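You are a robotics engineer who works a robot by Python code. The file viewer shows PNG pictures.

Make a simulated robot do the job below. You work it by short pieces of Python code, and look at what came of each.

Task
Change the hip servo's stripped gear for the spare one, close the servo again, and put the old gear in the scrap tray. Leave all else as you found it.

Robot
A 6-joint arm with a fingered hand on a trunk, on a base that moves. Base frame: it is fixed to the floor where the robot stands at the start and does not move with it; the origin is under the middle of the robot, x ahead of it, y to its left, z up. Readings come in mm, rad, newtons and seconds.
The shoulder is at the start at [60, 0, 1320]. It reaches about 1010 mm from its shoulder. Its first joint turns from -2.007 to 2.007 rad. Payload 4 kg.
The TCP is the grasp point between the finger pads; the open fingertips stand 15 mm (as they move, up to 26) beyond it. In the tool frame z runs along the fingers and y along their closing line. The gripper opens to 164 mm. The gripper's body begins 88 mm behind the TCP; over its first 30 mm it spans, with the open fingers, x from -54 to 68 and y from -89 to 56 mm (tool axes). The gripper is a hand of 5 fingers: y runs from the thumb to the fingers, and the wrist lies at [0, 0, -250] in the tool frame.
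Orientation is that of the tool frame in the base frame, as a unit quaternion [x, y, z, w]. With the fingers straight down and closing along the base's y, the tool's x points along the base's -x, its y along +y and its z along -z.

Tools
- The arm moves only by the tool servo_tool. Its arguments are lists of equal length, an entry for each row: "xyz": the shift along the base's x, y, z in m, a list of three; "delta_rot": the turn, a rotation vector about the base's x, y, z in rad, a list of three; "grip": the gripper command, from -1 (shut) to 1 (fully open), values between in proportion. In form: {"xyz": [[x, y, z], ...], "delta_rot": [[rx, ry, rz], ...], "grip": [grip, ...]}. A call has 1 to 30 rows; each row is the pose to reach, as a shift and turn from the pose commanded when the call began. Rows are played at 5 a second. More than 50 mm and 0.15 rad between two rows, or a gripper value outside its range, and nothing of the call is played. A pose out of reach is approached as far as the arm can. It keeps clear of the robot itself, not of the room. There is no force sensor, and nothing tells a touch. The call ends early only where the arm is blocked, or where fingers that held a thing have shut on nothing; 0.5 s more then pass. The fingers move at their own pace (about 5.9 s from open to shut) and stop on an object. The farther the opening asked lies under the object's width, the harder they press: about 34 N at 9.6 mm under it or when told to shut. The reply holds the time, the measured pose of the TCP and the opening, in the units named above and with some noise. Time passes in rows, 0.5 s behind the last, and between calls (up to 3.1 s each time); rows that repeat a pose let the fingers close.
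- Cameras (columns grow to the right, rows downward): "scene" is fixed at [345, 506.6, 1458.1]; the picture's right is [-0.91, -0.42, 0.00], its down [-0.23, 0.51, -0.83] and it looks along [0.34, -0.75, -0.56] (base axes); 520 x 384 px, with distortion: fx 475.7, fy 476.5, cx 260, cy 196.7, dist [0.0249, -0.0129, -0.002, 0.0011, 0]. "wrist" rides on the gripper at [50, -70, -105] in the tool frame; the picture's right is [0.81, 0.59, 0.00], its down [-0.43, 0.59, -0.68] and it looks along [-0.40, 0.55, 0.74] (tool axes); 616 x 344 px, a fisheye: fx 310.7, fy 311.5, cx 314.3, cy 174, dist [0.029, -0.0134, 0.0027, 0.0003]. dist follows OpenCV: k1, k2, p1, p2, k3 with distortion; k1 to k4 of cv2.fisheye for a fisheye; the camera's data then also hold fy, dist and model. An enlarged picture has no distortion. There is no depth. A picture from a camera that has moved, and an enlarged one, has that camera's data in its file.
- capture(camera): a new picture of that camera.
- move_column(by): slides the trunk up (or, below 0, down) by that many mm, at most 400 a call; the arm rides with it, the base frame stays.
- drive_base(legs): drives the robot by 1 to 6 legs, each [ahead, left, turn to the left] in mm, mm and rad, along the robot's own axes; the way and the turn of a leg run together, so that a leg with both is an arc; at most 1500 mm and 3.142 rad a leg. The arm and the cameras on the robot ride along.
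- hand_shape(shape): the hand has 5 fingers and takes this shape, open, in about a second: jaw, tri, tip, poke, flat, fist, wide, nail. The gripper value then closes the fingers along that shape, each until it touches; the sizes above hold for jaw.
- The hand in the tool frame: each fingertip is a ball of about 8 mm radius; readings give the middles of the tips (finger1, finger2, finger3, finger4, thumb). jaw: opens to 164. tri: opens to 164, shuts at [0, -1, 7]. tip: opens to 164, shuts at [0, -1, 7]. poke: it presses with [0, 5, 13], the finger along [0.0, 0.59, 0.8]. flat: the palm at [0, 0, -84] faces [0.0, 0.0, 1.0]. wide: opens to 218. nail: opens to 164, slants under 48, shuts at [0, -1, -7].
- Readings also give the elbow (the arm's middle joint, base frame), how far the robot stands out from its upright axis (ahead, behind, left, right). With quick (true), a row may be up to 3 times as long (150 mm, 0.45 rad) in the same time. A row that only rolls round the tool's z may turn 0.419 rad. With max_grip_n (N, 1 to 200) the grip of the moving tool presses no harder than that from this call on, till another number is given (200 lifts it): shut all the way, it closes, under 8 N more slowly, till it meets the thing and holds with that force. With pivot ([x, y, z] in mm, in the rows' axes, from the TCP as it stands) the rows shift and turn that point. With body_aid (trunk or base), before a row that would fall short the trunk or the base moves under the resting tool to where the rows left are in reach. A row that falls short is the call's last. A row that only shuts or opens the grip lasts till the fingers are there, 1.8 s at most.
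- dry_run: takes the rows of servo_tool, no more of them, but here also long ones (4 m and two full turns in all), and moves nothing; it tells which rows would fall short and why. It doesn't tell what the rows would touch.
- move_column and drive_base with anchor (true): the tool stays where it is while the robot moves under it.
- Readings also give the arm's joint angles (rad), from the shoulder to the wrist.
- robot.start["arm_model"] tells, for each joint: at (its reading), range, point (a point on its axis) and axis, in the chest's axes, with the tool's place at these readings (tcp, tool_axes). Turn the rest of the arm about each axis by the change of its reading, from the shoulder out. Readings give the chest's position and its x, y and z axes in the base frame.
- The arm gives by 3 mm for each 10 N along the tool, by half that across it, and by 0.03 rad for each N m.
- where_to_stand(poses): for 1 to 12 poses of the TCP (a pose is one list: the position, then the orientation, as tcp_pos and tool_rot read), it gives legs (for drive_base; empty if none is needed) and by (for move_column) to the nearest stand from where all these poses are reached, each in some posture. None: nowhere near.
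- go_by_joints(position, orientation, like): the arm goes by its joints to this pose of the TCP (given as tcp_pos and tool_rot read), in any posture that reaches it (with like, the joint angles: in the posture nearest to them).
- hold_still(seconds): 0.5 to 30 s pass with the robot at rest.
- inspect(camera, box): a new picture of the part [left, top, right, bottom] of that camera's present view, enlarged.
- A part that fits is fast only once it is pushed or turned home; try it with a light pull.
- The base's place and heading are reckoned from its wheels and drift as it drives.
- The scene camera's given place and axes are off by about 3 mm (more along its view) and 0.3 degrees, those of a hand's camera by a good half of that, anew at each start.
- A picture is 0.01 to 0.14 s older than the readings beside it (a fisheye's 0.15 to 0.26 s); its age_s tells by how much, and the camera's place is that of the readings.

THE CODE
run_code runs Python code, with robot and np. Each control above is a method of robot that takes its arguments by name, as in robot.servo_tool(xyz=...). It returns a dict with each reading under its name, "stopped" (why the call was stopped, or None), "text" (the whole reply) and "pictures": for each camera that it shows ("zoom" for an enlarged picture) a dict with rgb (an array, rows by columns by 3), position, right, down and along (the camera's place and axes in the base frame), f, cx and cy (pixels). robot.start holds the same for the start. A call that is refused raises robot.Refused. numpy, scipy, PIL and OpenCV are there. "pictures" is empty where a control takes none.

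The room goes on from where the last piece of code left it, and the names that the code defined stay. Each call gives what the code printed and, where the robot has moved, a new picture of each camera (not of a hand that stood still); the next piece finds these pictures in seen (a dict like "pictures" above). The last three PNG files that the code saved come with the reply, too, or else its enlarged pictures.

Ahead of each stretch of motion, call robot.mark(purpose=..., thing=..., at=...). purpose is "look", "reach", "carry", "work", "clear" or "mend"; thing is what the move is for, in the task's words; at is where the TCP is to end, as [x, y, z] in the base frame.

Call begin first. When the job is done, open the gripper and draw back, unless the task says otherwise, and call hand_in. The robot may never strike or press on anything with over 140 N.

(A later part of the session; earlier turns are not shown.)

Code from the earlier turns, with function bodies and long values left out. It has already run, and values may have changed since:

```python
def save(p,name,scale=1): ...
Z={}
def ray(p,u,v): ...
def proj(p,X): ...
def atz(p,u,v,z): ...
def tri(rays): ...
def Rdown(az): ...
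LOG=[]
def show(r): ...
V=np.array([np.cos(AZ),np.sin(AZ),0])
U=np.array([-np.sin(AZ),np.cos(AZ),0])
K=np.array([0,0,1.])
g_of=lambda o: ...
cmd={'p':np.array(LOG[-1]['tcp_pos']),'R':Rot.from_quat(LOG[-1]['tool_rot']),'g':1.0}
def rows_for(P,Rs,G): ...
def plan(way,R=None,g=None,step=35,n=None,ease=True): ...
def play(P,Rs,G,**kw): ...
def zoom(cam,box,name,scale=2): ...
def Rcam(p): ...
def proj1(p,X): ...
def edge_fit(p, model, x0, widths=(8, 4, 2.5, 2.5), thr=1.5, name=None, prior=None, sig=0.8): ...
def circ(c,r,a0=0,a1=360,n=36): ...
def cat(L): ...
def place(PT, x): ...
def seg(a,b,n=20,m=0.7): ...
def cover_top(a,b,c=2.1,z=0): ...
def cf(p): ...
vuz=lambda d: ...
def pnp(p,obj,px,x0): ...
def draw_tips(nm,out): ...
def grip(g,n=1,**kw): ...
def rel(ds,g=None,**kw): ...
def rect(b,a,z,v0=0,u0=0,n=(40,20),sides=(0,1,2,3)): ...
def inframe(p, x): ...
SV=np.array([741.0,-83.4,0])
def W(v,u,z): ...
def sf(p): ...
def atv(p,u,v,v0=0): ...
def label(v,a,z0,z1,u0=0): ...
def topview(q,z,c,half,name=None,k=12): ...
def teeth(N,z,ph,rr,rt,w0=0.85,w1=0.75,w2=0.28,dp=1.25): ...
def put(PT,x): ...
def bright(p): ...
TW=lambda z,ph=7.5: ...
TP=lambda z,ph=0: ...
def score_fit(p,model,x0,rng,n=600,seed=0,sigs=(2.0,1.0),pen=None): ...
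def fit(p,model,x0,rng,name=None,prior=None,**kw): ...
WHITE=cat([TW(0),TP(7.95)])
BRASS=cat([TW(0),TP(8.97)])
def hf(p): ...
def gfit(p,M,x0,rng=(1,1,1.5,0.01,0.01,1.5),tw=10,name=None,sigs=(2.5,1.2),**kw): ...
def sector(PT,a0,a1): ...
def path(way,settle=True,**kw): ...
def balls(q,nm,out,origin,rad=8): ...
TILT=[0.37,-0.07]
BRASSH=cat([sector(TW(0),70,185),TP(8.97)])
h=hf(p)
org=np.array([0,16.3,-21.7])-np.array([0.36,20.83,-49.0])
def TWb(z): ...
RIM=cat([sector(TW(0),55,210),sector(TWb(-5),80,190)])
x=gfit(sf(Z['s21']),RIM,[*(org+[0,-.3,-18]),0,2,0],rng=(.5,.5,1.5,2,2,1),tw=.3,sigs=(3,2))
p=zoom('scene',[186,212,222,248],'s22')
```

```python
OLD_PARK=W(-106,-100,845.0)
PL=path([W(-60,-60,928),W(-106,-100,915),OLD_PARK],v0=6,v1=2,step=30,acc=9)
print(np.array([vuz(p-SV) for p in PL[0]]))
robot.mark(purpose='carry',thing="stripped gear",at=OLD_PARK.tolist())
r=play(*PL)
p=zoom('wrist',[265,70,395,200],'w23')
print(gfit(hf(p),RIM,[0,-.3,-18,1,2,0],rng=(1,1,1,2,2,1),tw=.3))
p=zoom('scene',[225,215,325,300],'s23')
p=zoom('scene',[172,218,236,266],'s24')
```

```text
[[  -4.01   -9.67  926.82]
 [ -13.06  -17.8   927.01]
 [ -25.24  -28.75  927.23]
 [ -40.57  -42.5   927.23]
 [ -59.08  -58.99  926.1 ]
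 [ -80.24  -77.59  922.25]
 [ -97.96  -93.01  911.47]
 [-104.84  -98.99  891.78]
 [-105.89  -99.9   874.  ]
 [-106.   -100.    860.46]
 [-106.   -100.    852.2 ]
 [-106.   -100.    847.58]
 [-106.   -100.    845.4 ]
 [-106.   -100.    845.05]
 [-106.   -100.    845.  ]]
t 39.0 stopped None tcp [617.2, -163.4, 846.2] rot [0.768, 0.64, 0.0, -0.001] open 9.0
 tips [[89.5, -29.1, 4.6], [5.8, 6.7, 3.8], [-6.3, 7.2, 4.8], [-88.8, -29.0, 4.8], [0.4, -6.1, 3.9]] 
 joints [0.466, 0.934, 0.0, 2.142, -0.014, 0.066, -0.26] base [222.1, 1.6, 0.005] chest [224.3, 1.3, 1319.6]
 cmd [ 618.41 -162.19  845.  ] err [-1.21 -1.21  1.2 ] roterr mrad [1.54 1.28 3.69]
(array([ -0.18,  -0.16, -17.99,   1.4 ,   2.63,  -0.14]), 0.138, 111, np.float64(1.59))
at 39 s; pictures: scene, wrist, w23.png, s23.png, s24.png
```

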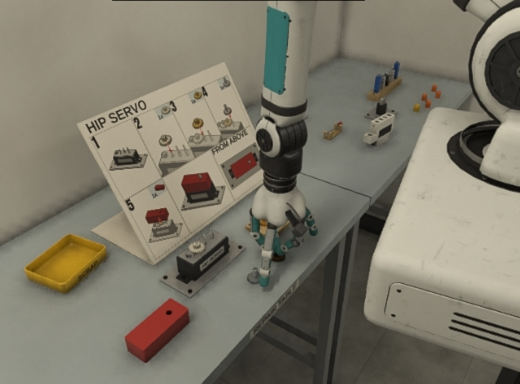

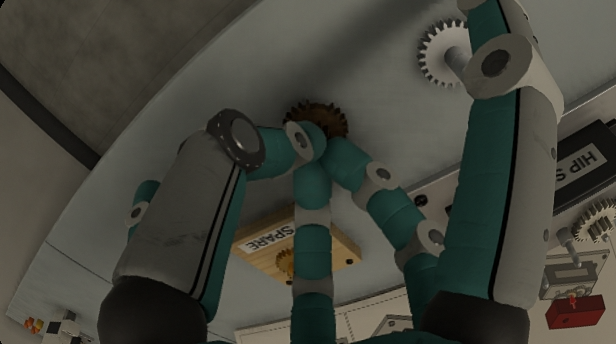

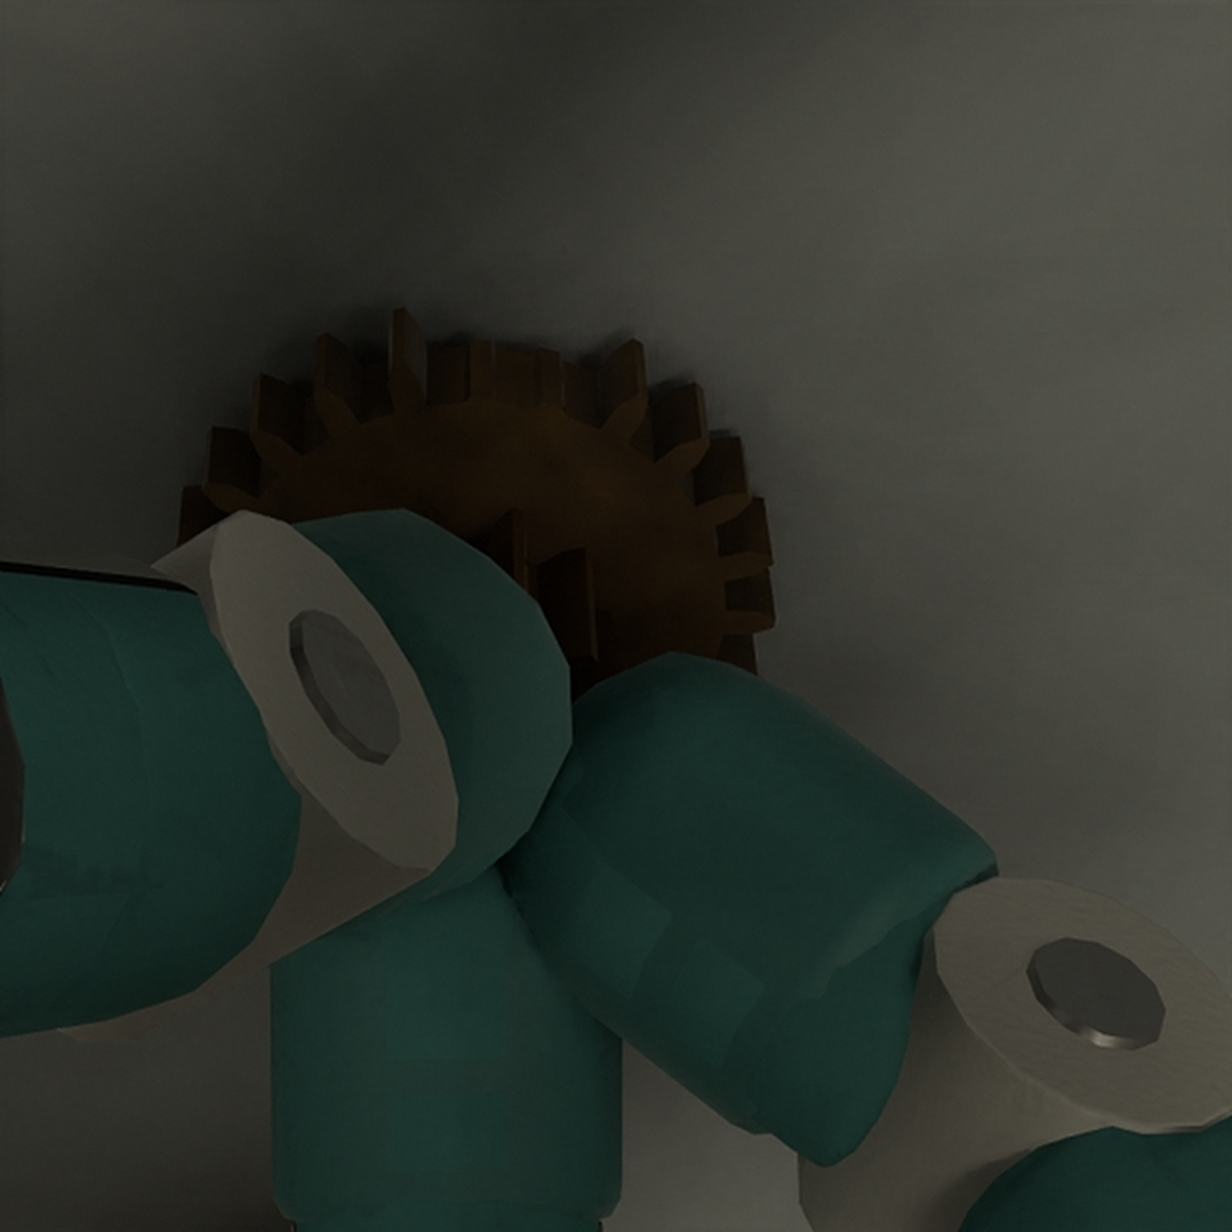

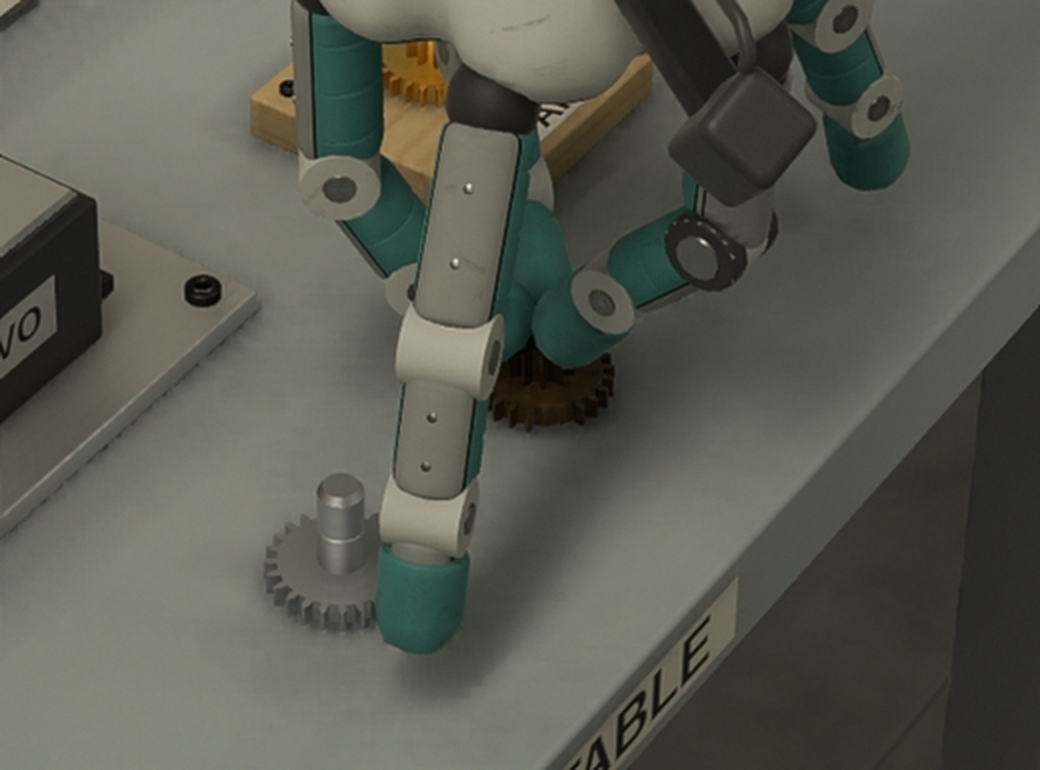

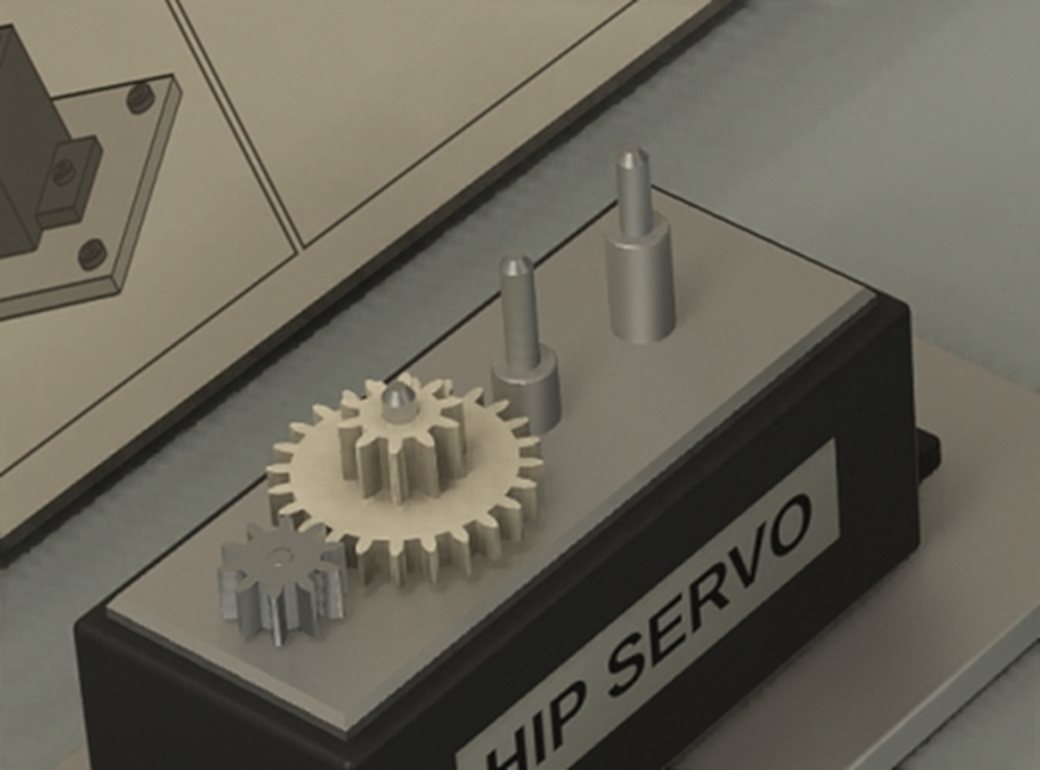

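```python
robot.mark(purpose='clear',thing="stripped gear",at=(cmd['p']+[0,0,30]).tolist())
r=grip(g_of(22))
p=zoom('wrist',[265,70,395,200],'w25')
OLD_ON_TABLE=gfit(hf(p),BRASS,[0,0,-18.8]+TILT+[0],rng=(1.5,1.5,1.5,.01,.01,4),tw=1,name='a');print(OLD_ON_TABLE)
s=sf(Z['s1']);c=atz(s,452,275,-53);print(c)
best=[]
for k in range(12):
    x,sc=score_fit(bright(s),lambda x:put(TP(0),[x[0],x[1],-53,0,0,x[2]]),[c[0],c[1],k*3],[.2,.2,1.5],n=20,sigs=(1.2,));best.append((sc,x))
print(max(best,key=lambda b:b[0]));best=[]
for k in range(8):
    x,sc=score_fit(bright(s),lambda x:put(TW(0),[x[0],x[1],-62,0,0,x[2]]),[c[0],c[1],k*15/8],[.2,.2,1],n=20,sigs=(1.2,));best.append((sc,x))
print(max(best,key=lambda b:b[0]))
print('block',atz(s,553,667,-77),[atz(s,553,601,z) for z in (-66,-67,-68)])
```

```text
t 40.3 stopped None tcp [617.1, -163.3, 846.2] rot [0.768, 0.64, 0.0, -0.001] open 21.9
 tips [[111.6, -36.1, -10.1], [11.1, 15.9, 7.2], [-10.5, 15.9, 6.8], [-112.7, -37.1, -10.4], [-0.1, -19.4, 5.6]] 
 joints [0.466, 0.934, 0.0, 2.142, -0.016, 0.066, -0.26] base [222.1, 1.6, 0.005] chest [224.4, 1.3, 1319.6]
 cmd [ 618.41 -162.19  845.  ] err [-1.31 -1.11  1.2 ] roterr mrad [1.54 1.28 3.69]
(array([ -0.18,  -0.16, -18.47,   0.36,  -0.04,  -0.22]), 0.134, 246, np.float64(1.75))
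[ -28.85 -169.68  -53.  ]
(np.float64(1.866039257227694), array([ -28.88, -169.6 ,    0.32]))
(np.float64(1.4735768214398914), array([ -28.84, -169.58,    0.18]))
block [ -69.74 -134.07  -77.  ] [array([ -69.6 , -133.97,  -66.  ]), array([ -68.92, -135.  ,  -67.  ]), array([ -68.24, -136.02,  -68.  ])]
at 40 s; pictures: scene, wrist, w25.png, a.png
```

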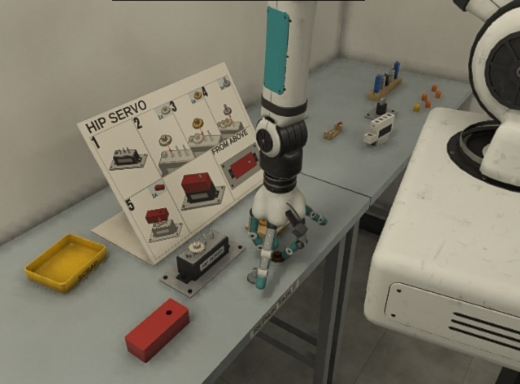

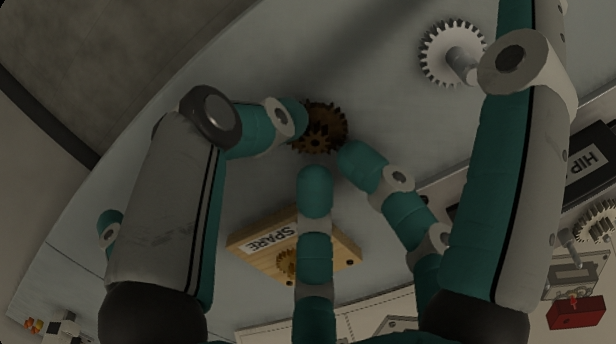

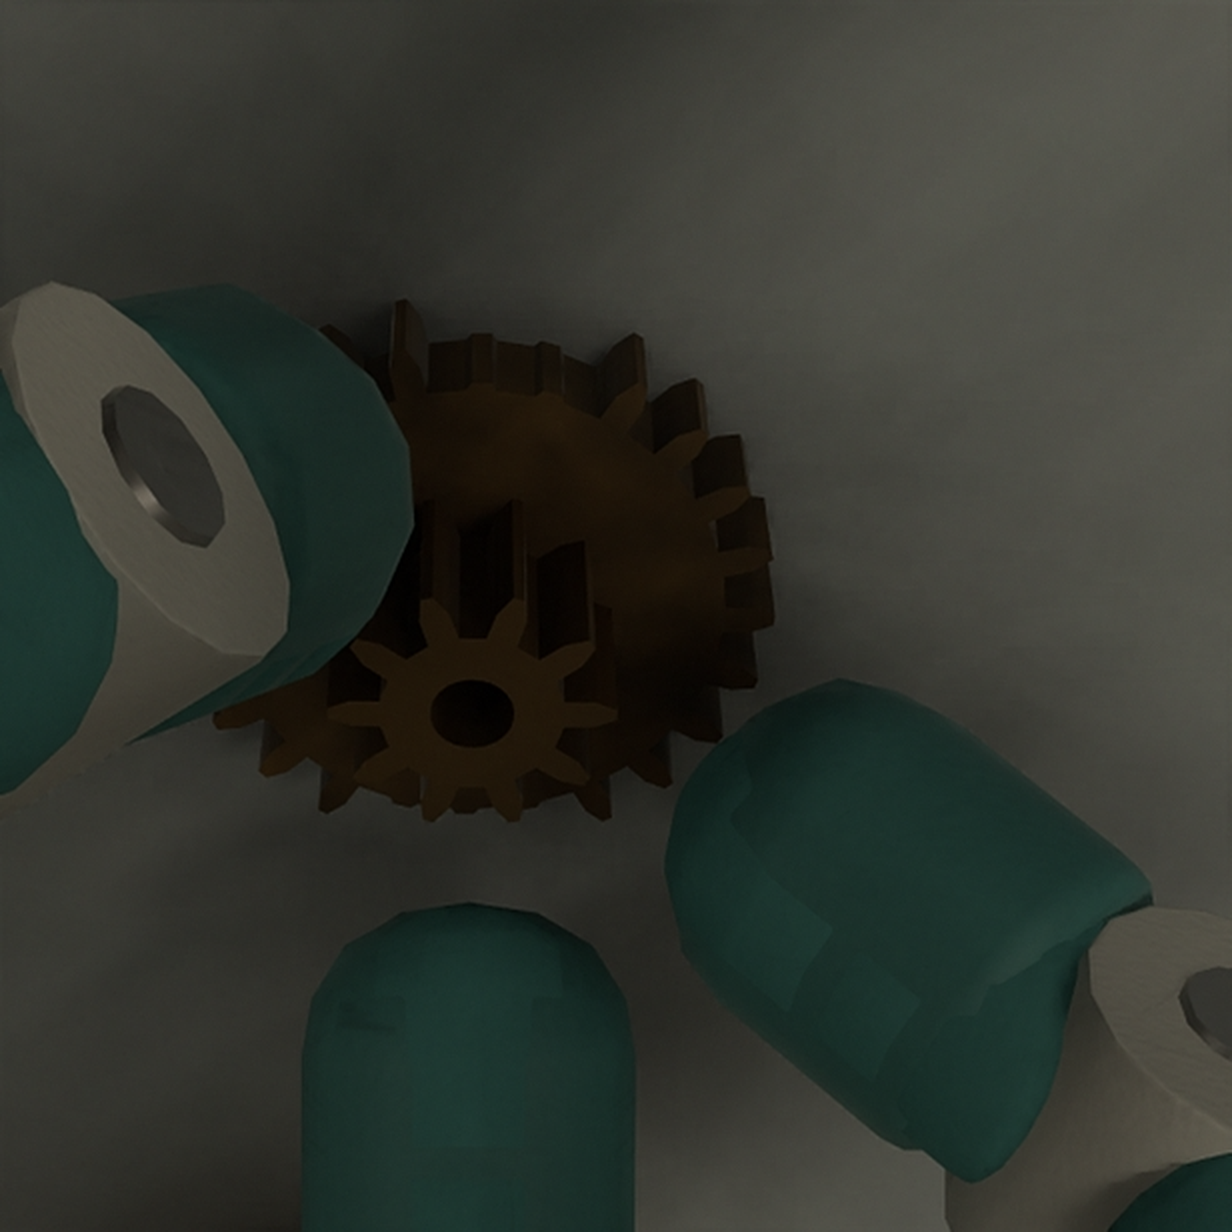

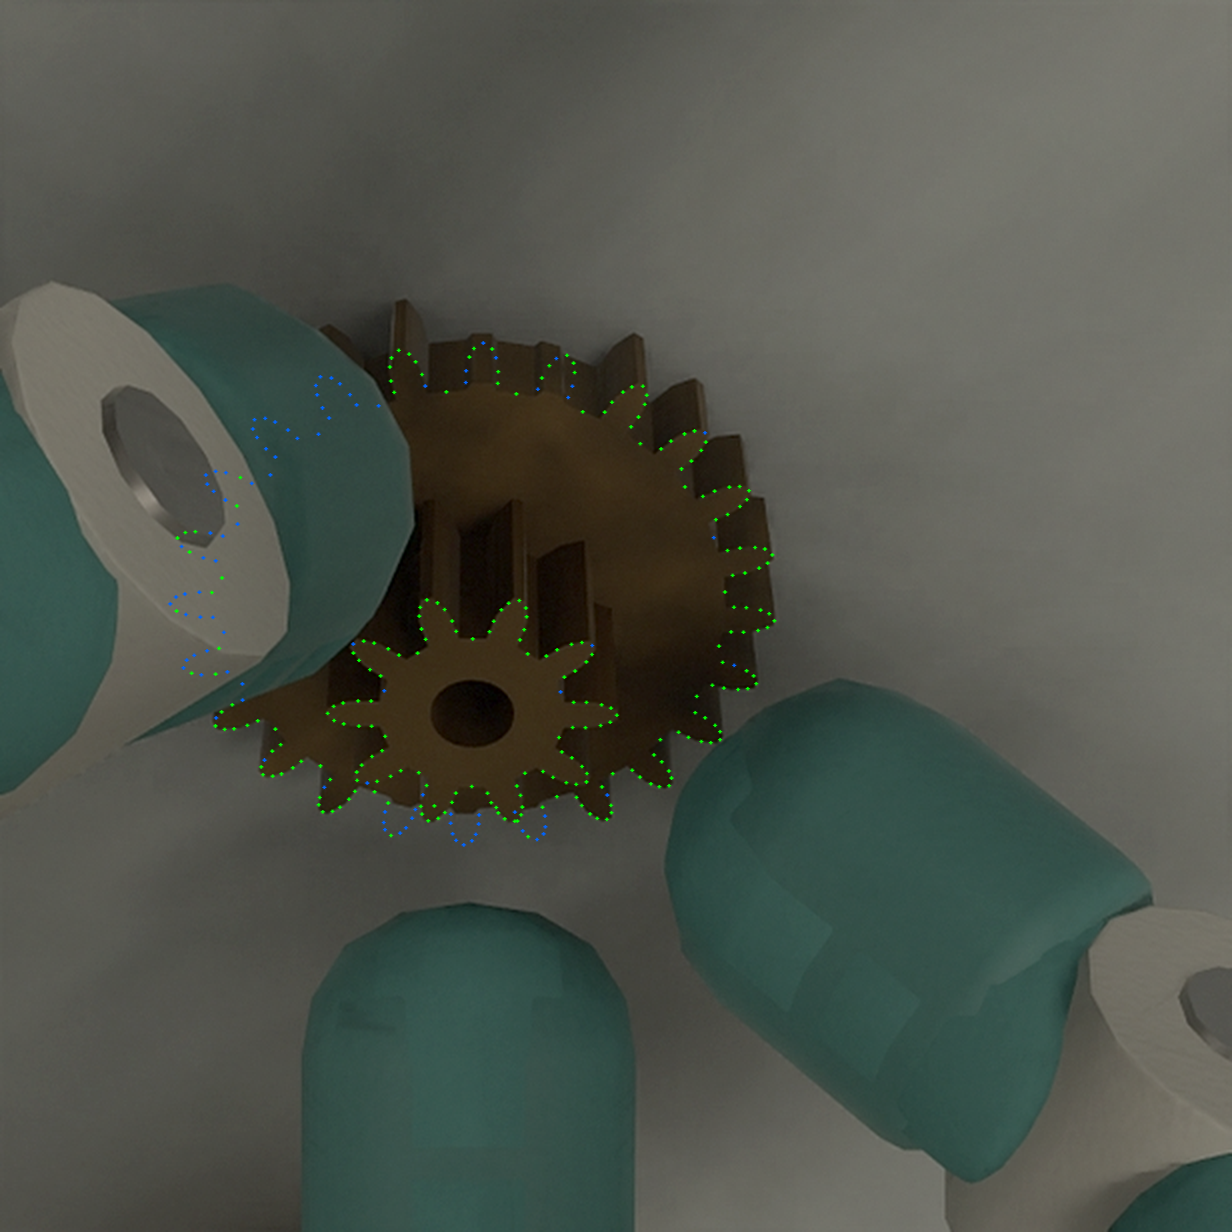

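```python
robot.mark(purpose='reach',thing="spare gear",at=W(-28.2,-168.5,850.3).tolist())
PL=path([W(-106,-100,888),W(-28.2,-168.5,888),W(-28.2,-168.5,863)],v1=3,step=30);print(np.array([vuz(p-SV) for p in PL[0]]))
r=play(*PL)
p=zoom('wrist',[265,60,395,190],'w26')
x=gfit(hf(p),BRASS,[0,0,-26]+TILT+[0.3],rng=(2.5,2.5,3,.01,.01,1),tw=1,name='a',n=2000);print(x)
```

```text
[[-106.   -100.    855.95]
 [-104.34 -101.46  872.58]
 [ -90.78 -113.4   884.98]
 [ -69.62 -132.03  888.  ]
 [ -49.91 -149.39  887.2 ]
 [ -34.91 -162.59  883.66]
 [ -28.47 -168.26  874.39]
 [ -28.2  -168.5   867.05]
 [ -28.2  -168.5   863.4 ]
 [ -28.2  -168.5   863.05]
 [ -28.2  -168.5   863.  ]]
t 43.0 stopped None tcp [682.1, -244.3, 864.8] rot [0.768, 0.64, 0.0, -0.001] open 21.9
 tips [[113.1, -37.2, -11.6], [11.1, 15.9, 7.2], [-10.5, 15.9, 6.8], [-112.7, -37.1, -10.4], [-0.1, -19.4, 5.6]] 
 joints [0.56, 0.96, 0.0, 1.881, -0.003, 0.3, -0.367] base [222.1, 1.6, 0.005] chest [224.6, 0.9, 1319.6]
 cmd [ 682.29 -243.84  863.  ] err [-0.19 -0.46  1.8 ] roterr mrad [1.54 1.28 3.69]
(array([ -0.88,  -1.01, -24.84,   0.34,  -0.09,   0.13]), 0.119, 252, np.float64(1.53))
at 43 s; pictures: scene, wrist, w26.png, a.png
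```

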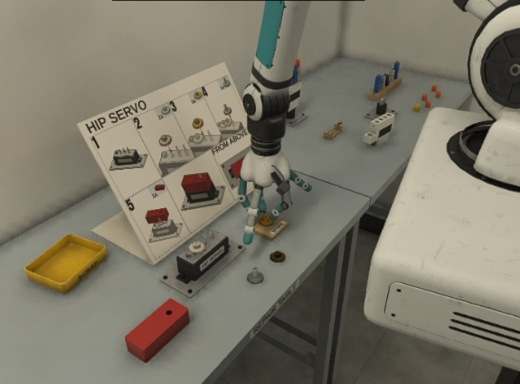

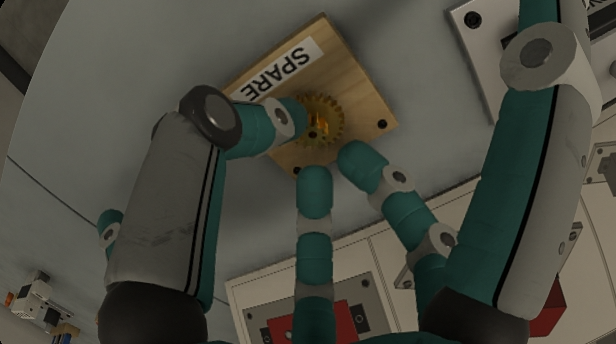

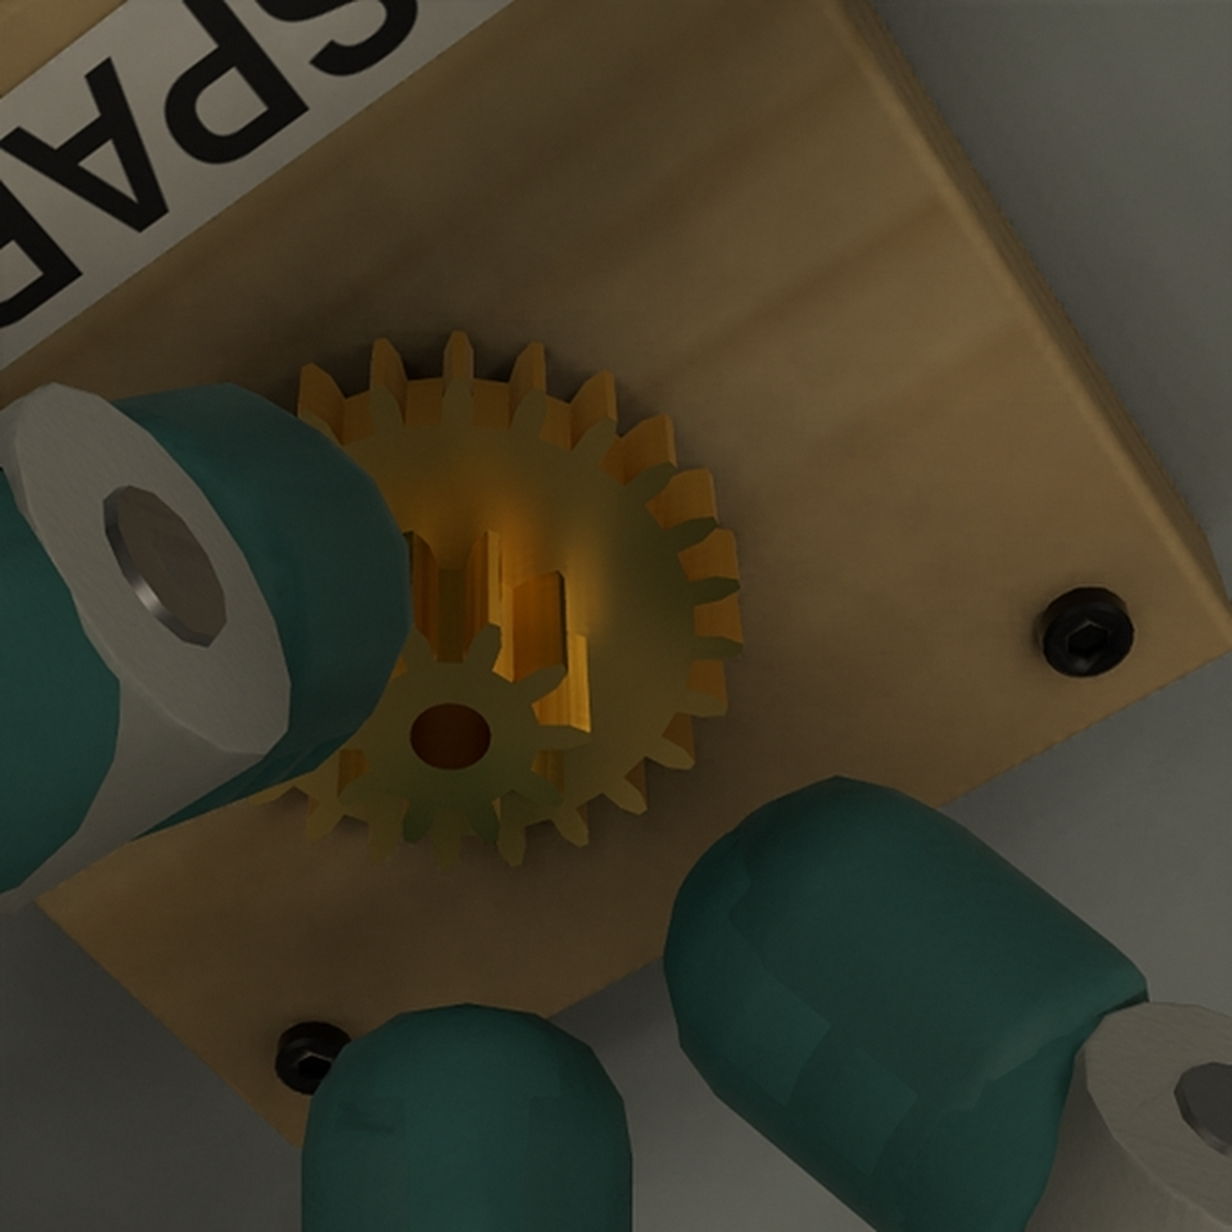

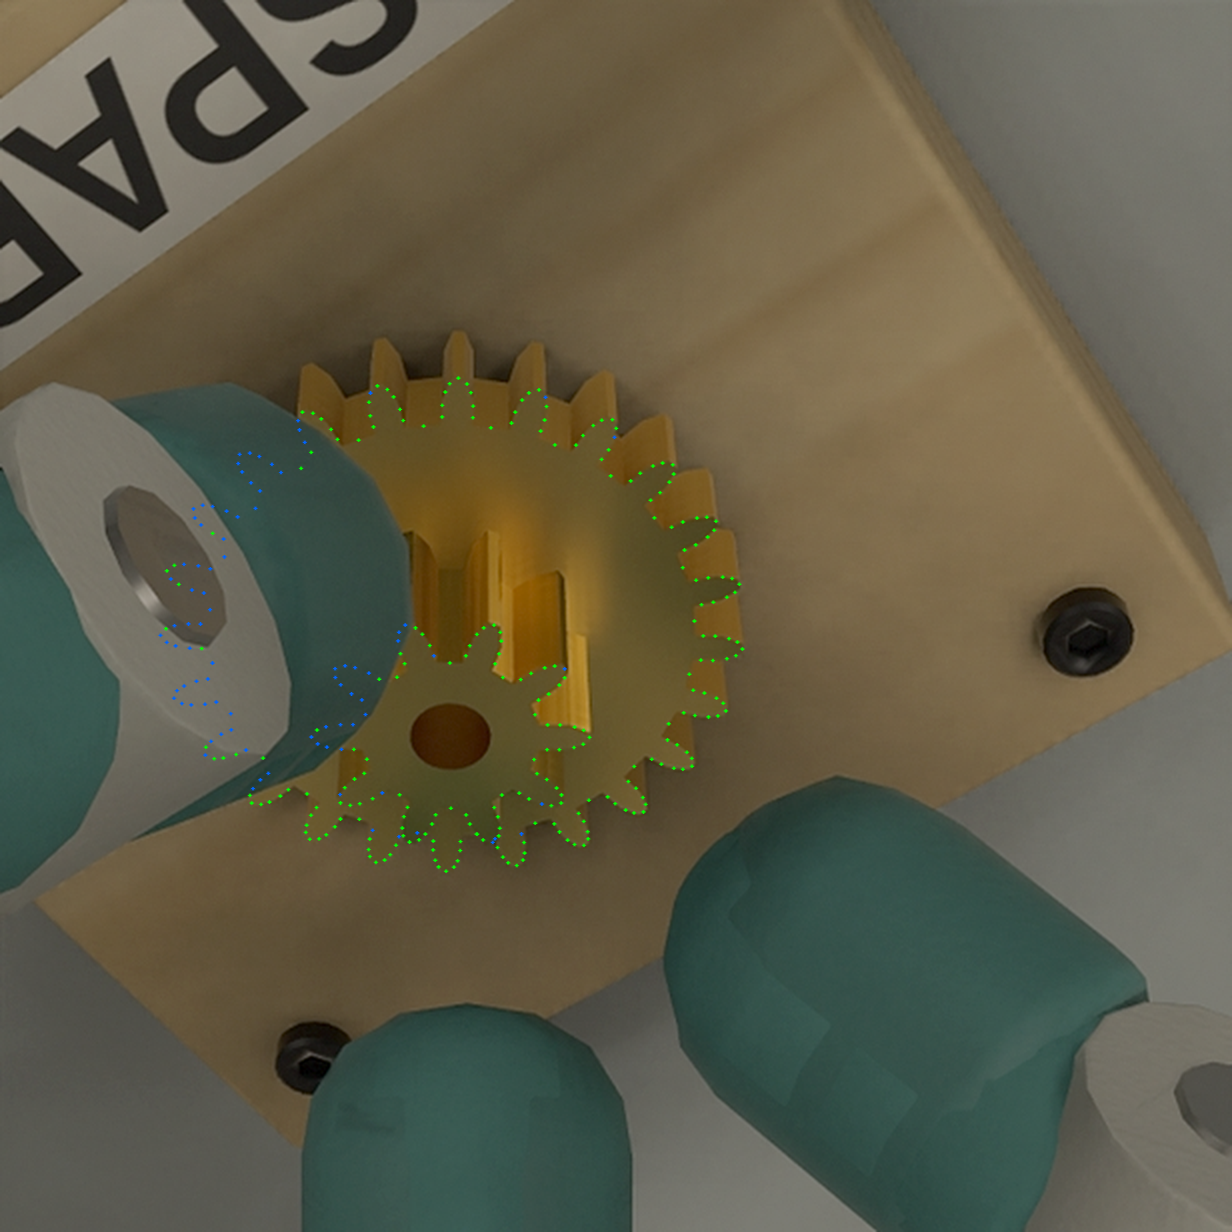

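```python
r=play(*path([cmd['p']-0.9*V-0.95*U-11.8*K],v0=5,v1=2,settle=False))
r=grip(-1,max_grip_n=6)
p=zoom('wrist',[265,75,385,195],'w27')
SPH=cat([sector(TW(0),75,185),sector(TWb(-5),80,185),sector(TP(8.97),80,140),sector(TP(8.97),245,295),circ([0,0,8.97],2.15,n=24)])
x=gfit(hf(p),SPH,[0,0,-13]+TILT+[0.1],rng=(.8,.8,1.5,.5,.5,1),tw=.3,name='a');print(x)
```

```text
t 44.7 stopped None tcp [679.5, -243.0, 854.1] rot [0.768, 0.64, 0.0, -0.001] open 21.9
 tips [[113.1, -37.2, -11.6], [11.1, 15.9, 7.2], [-10.5, 15.9, 6.8], [-112.7, -37.1, -10.4], [-0.1, -19.4, 5.6]] 
 joints [0.562, 0.986, 0.0, 1.873, -0.003, 0.283, -0.368] base [222.1, 1.6, 0.005] chest [224.6, 0.9, 1319.6]
 cmd [ 681.23 -244.61  851.2 ] err [-1.73  1.61  2.9 ] roterr mrad [1.54 1.28 3.69]
t 46.0 stopped None tcp [679.7, -244.7, 853.0] rot [0.768, 0.64, 0.0, -0.001] open 10.0
 tips [[104.9, -34.0, -4.3], [8.1, 9.8, 7.5], [-7.6, 10.1, 7.0], [-106.7, -34.1, -4.8], [0.0, -12.4, 5.6]] 
 joints [0.564, 0.988, 0.0, 1.869, -0.002, 0.284, -0.372] base [222.1, 1.6, 0.005] chest [224.5, 1.0, 1319.6]
 cmd [ 681.23 -244.61  851.2 ] err [-1.53 -0.09  1.8 ] roterr mrad [1.54 1.28 3.69]
(array([ -0.81,  -0.42, -13.31,   0.22,  -0.14,  -0.02]), 0.115, 144, np.float64(2.48))
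at 46 s; pictures: scene, wrist, w27.png, a.png
```

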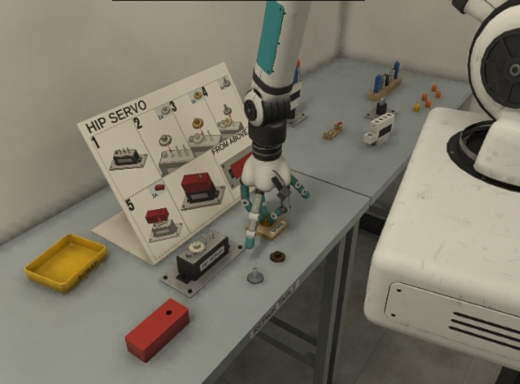

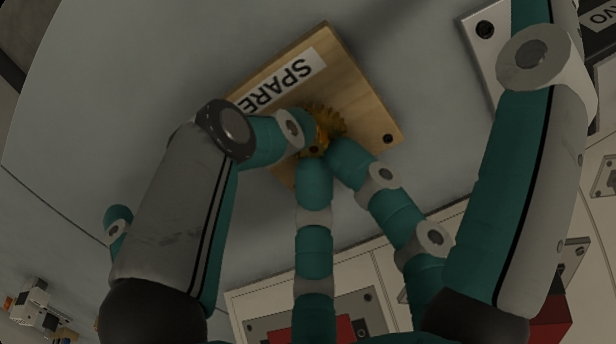

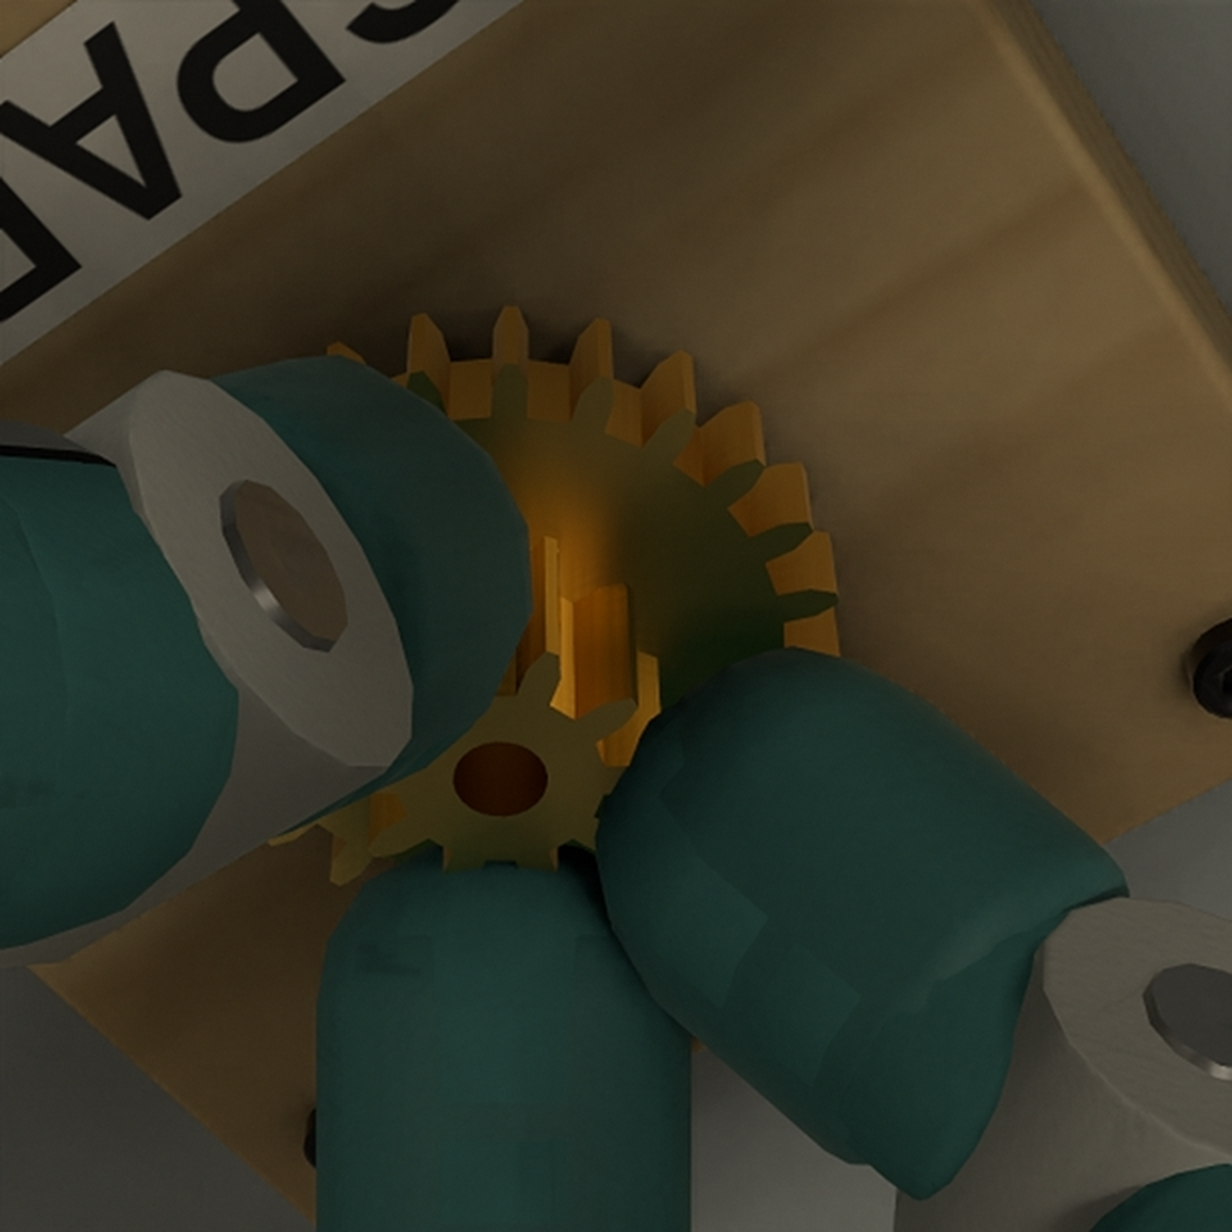

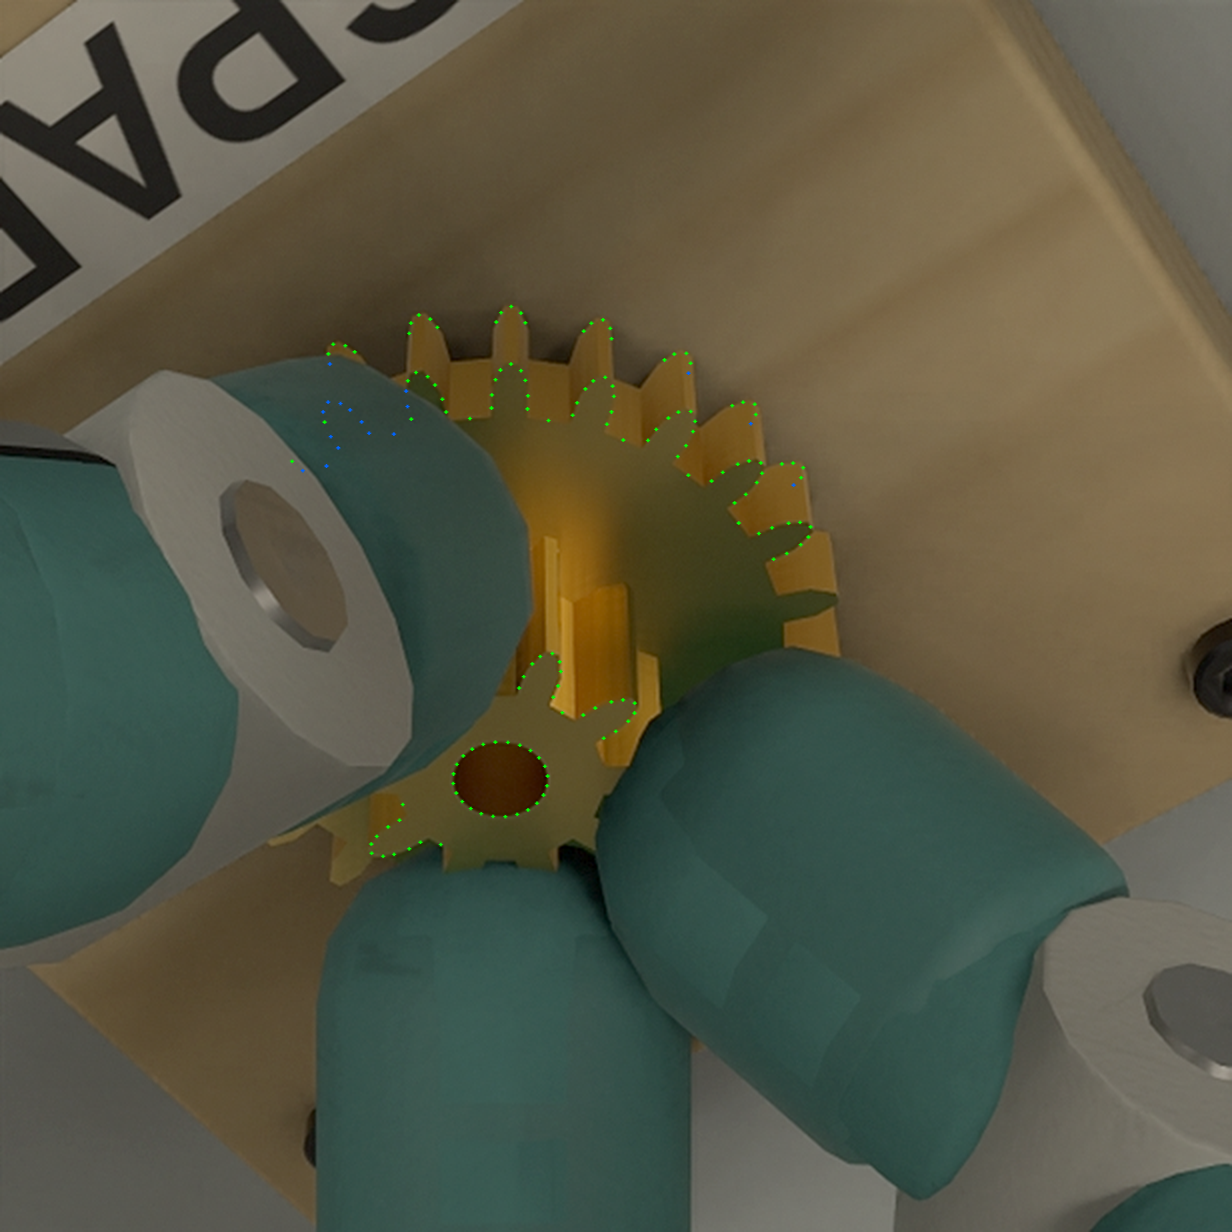

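```python
SPARE_CMD=cmd['p'].copy()
robot.mark(purpose='carry',thing="spare gear",at=(cmd['p']+[0,0,14]).tolist())
r=rel([[0,0,z] for z in (1,3,6,9.5,12.5,14)])
p=zoom('wrist',[265,75,385,195],'w28')
x=gfit(hf(p),SPH,[-.5,-.3,-14]+TILT+[0.1],rng=(1,1,2,2,2,1),tw=.3,name='a',n=2000);print(x)
p=zoom('scene',[238,190,302,248],'s28')
```

```text
t 47.7 stopped stopped in row 6: the held thing left the tool; the commanded pose is now the measured one tcp [679.2, -244.9, 865.4] rot [0.768, 0.64, 0.0, -0.001] open 0.0
 tips [[111.8, -35.7, -10.4], [7.3, 7.4, 11.1], [-7.2, 6.7, 10.6], [-108.1, -36.1, -8.1], [-0.4, -6.5, 6.9]] 
 joints [0.565, 0.953, 0.0, 1.89, -0.003, 0.298, -0.372] base [222.1, 1.6, 0.005] chest [224.5, 0.9, 1319.6]
 cmd [ 681.23 -244.61  865.2 ] err [-2.03 -0.29  0.2 ] roterr mrad [1.54 1.28 3.69]
time_s: 47.7
tcp_pos: [679.2, -244.9, 865.4]
tool_rot: [0.768, 0.64, 0.0, -0.001]
opening: 0.0
shape: tri
fingertips: [[111.8, -35.7, -10.4], [7.3, 7.4, 11.1], [-7.2, 6.7, 10.6], [-108.1, -36.1, -8.1], [-0.4, -6.5, 6.9]]
joint angles: [0.565, 0.953, 0.0, 1.89, -0.003, 0.298, -0.372]
elbow: [545.3, -162.7, 1493.0]
joints allow a turn about the tool's z of: [3.316, -2.618]
trunk travel left (down, up): [-848.0, 142.0]
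robot x, y, heading: [222.1, 1.6, 0.005]
stands out: [515.0, 315.0, 308.0, 365.0]
chest position: [224.5, 0.9, 1319.6]
chest axes: [[1.0, 0.0087, -0.0015], [-0.0087, 1.0, 0.0003], [0.0015, -0.0003, 1.0]]
stopped in row 6: the held thing left the tool; the commanded pose is now the measured one
(array([  0.03,   0.49, -16.5 ,   0.61,  -1.  ,  -0.67]), 0.297, 41, np.float64(0.54))
at 48 s; pictures: scene, wrist, w28.png, a.png, s28.png
```

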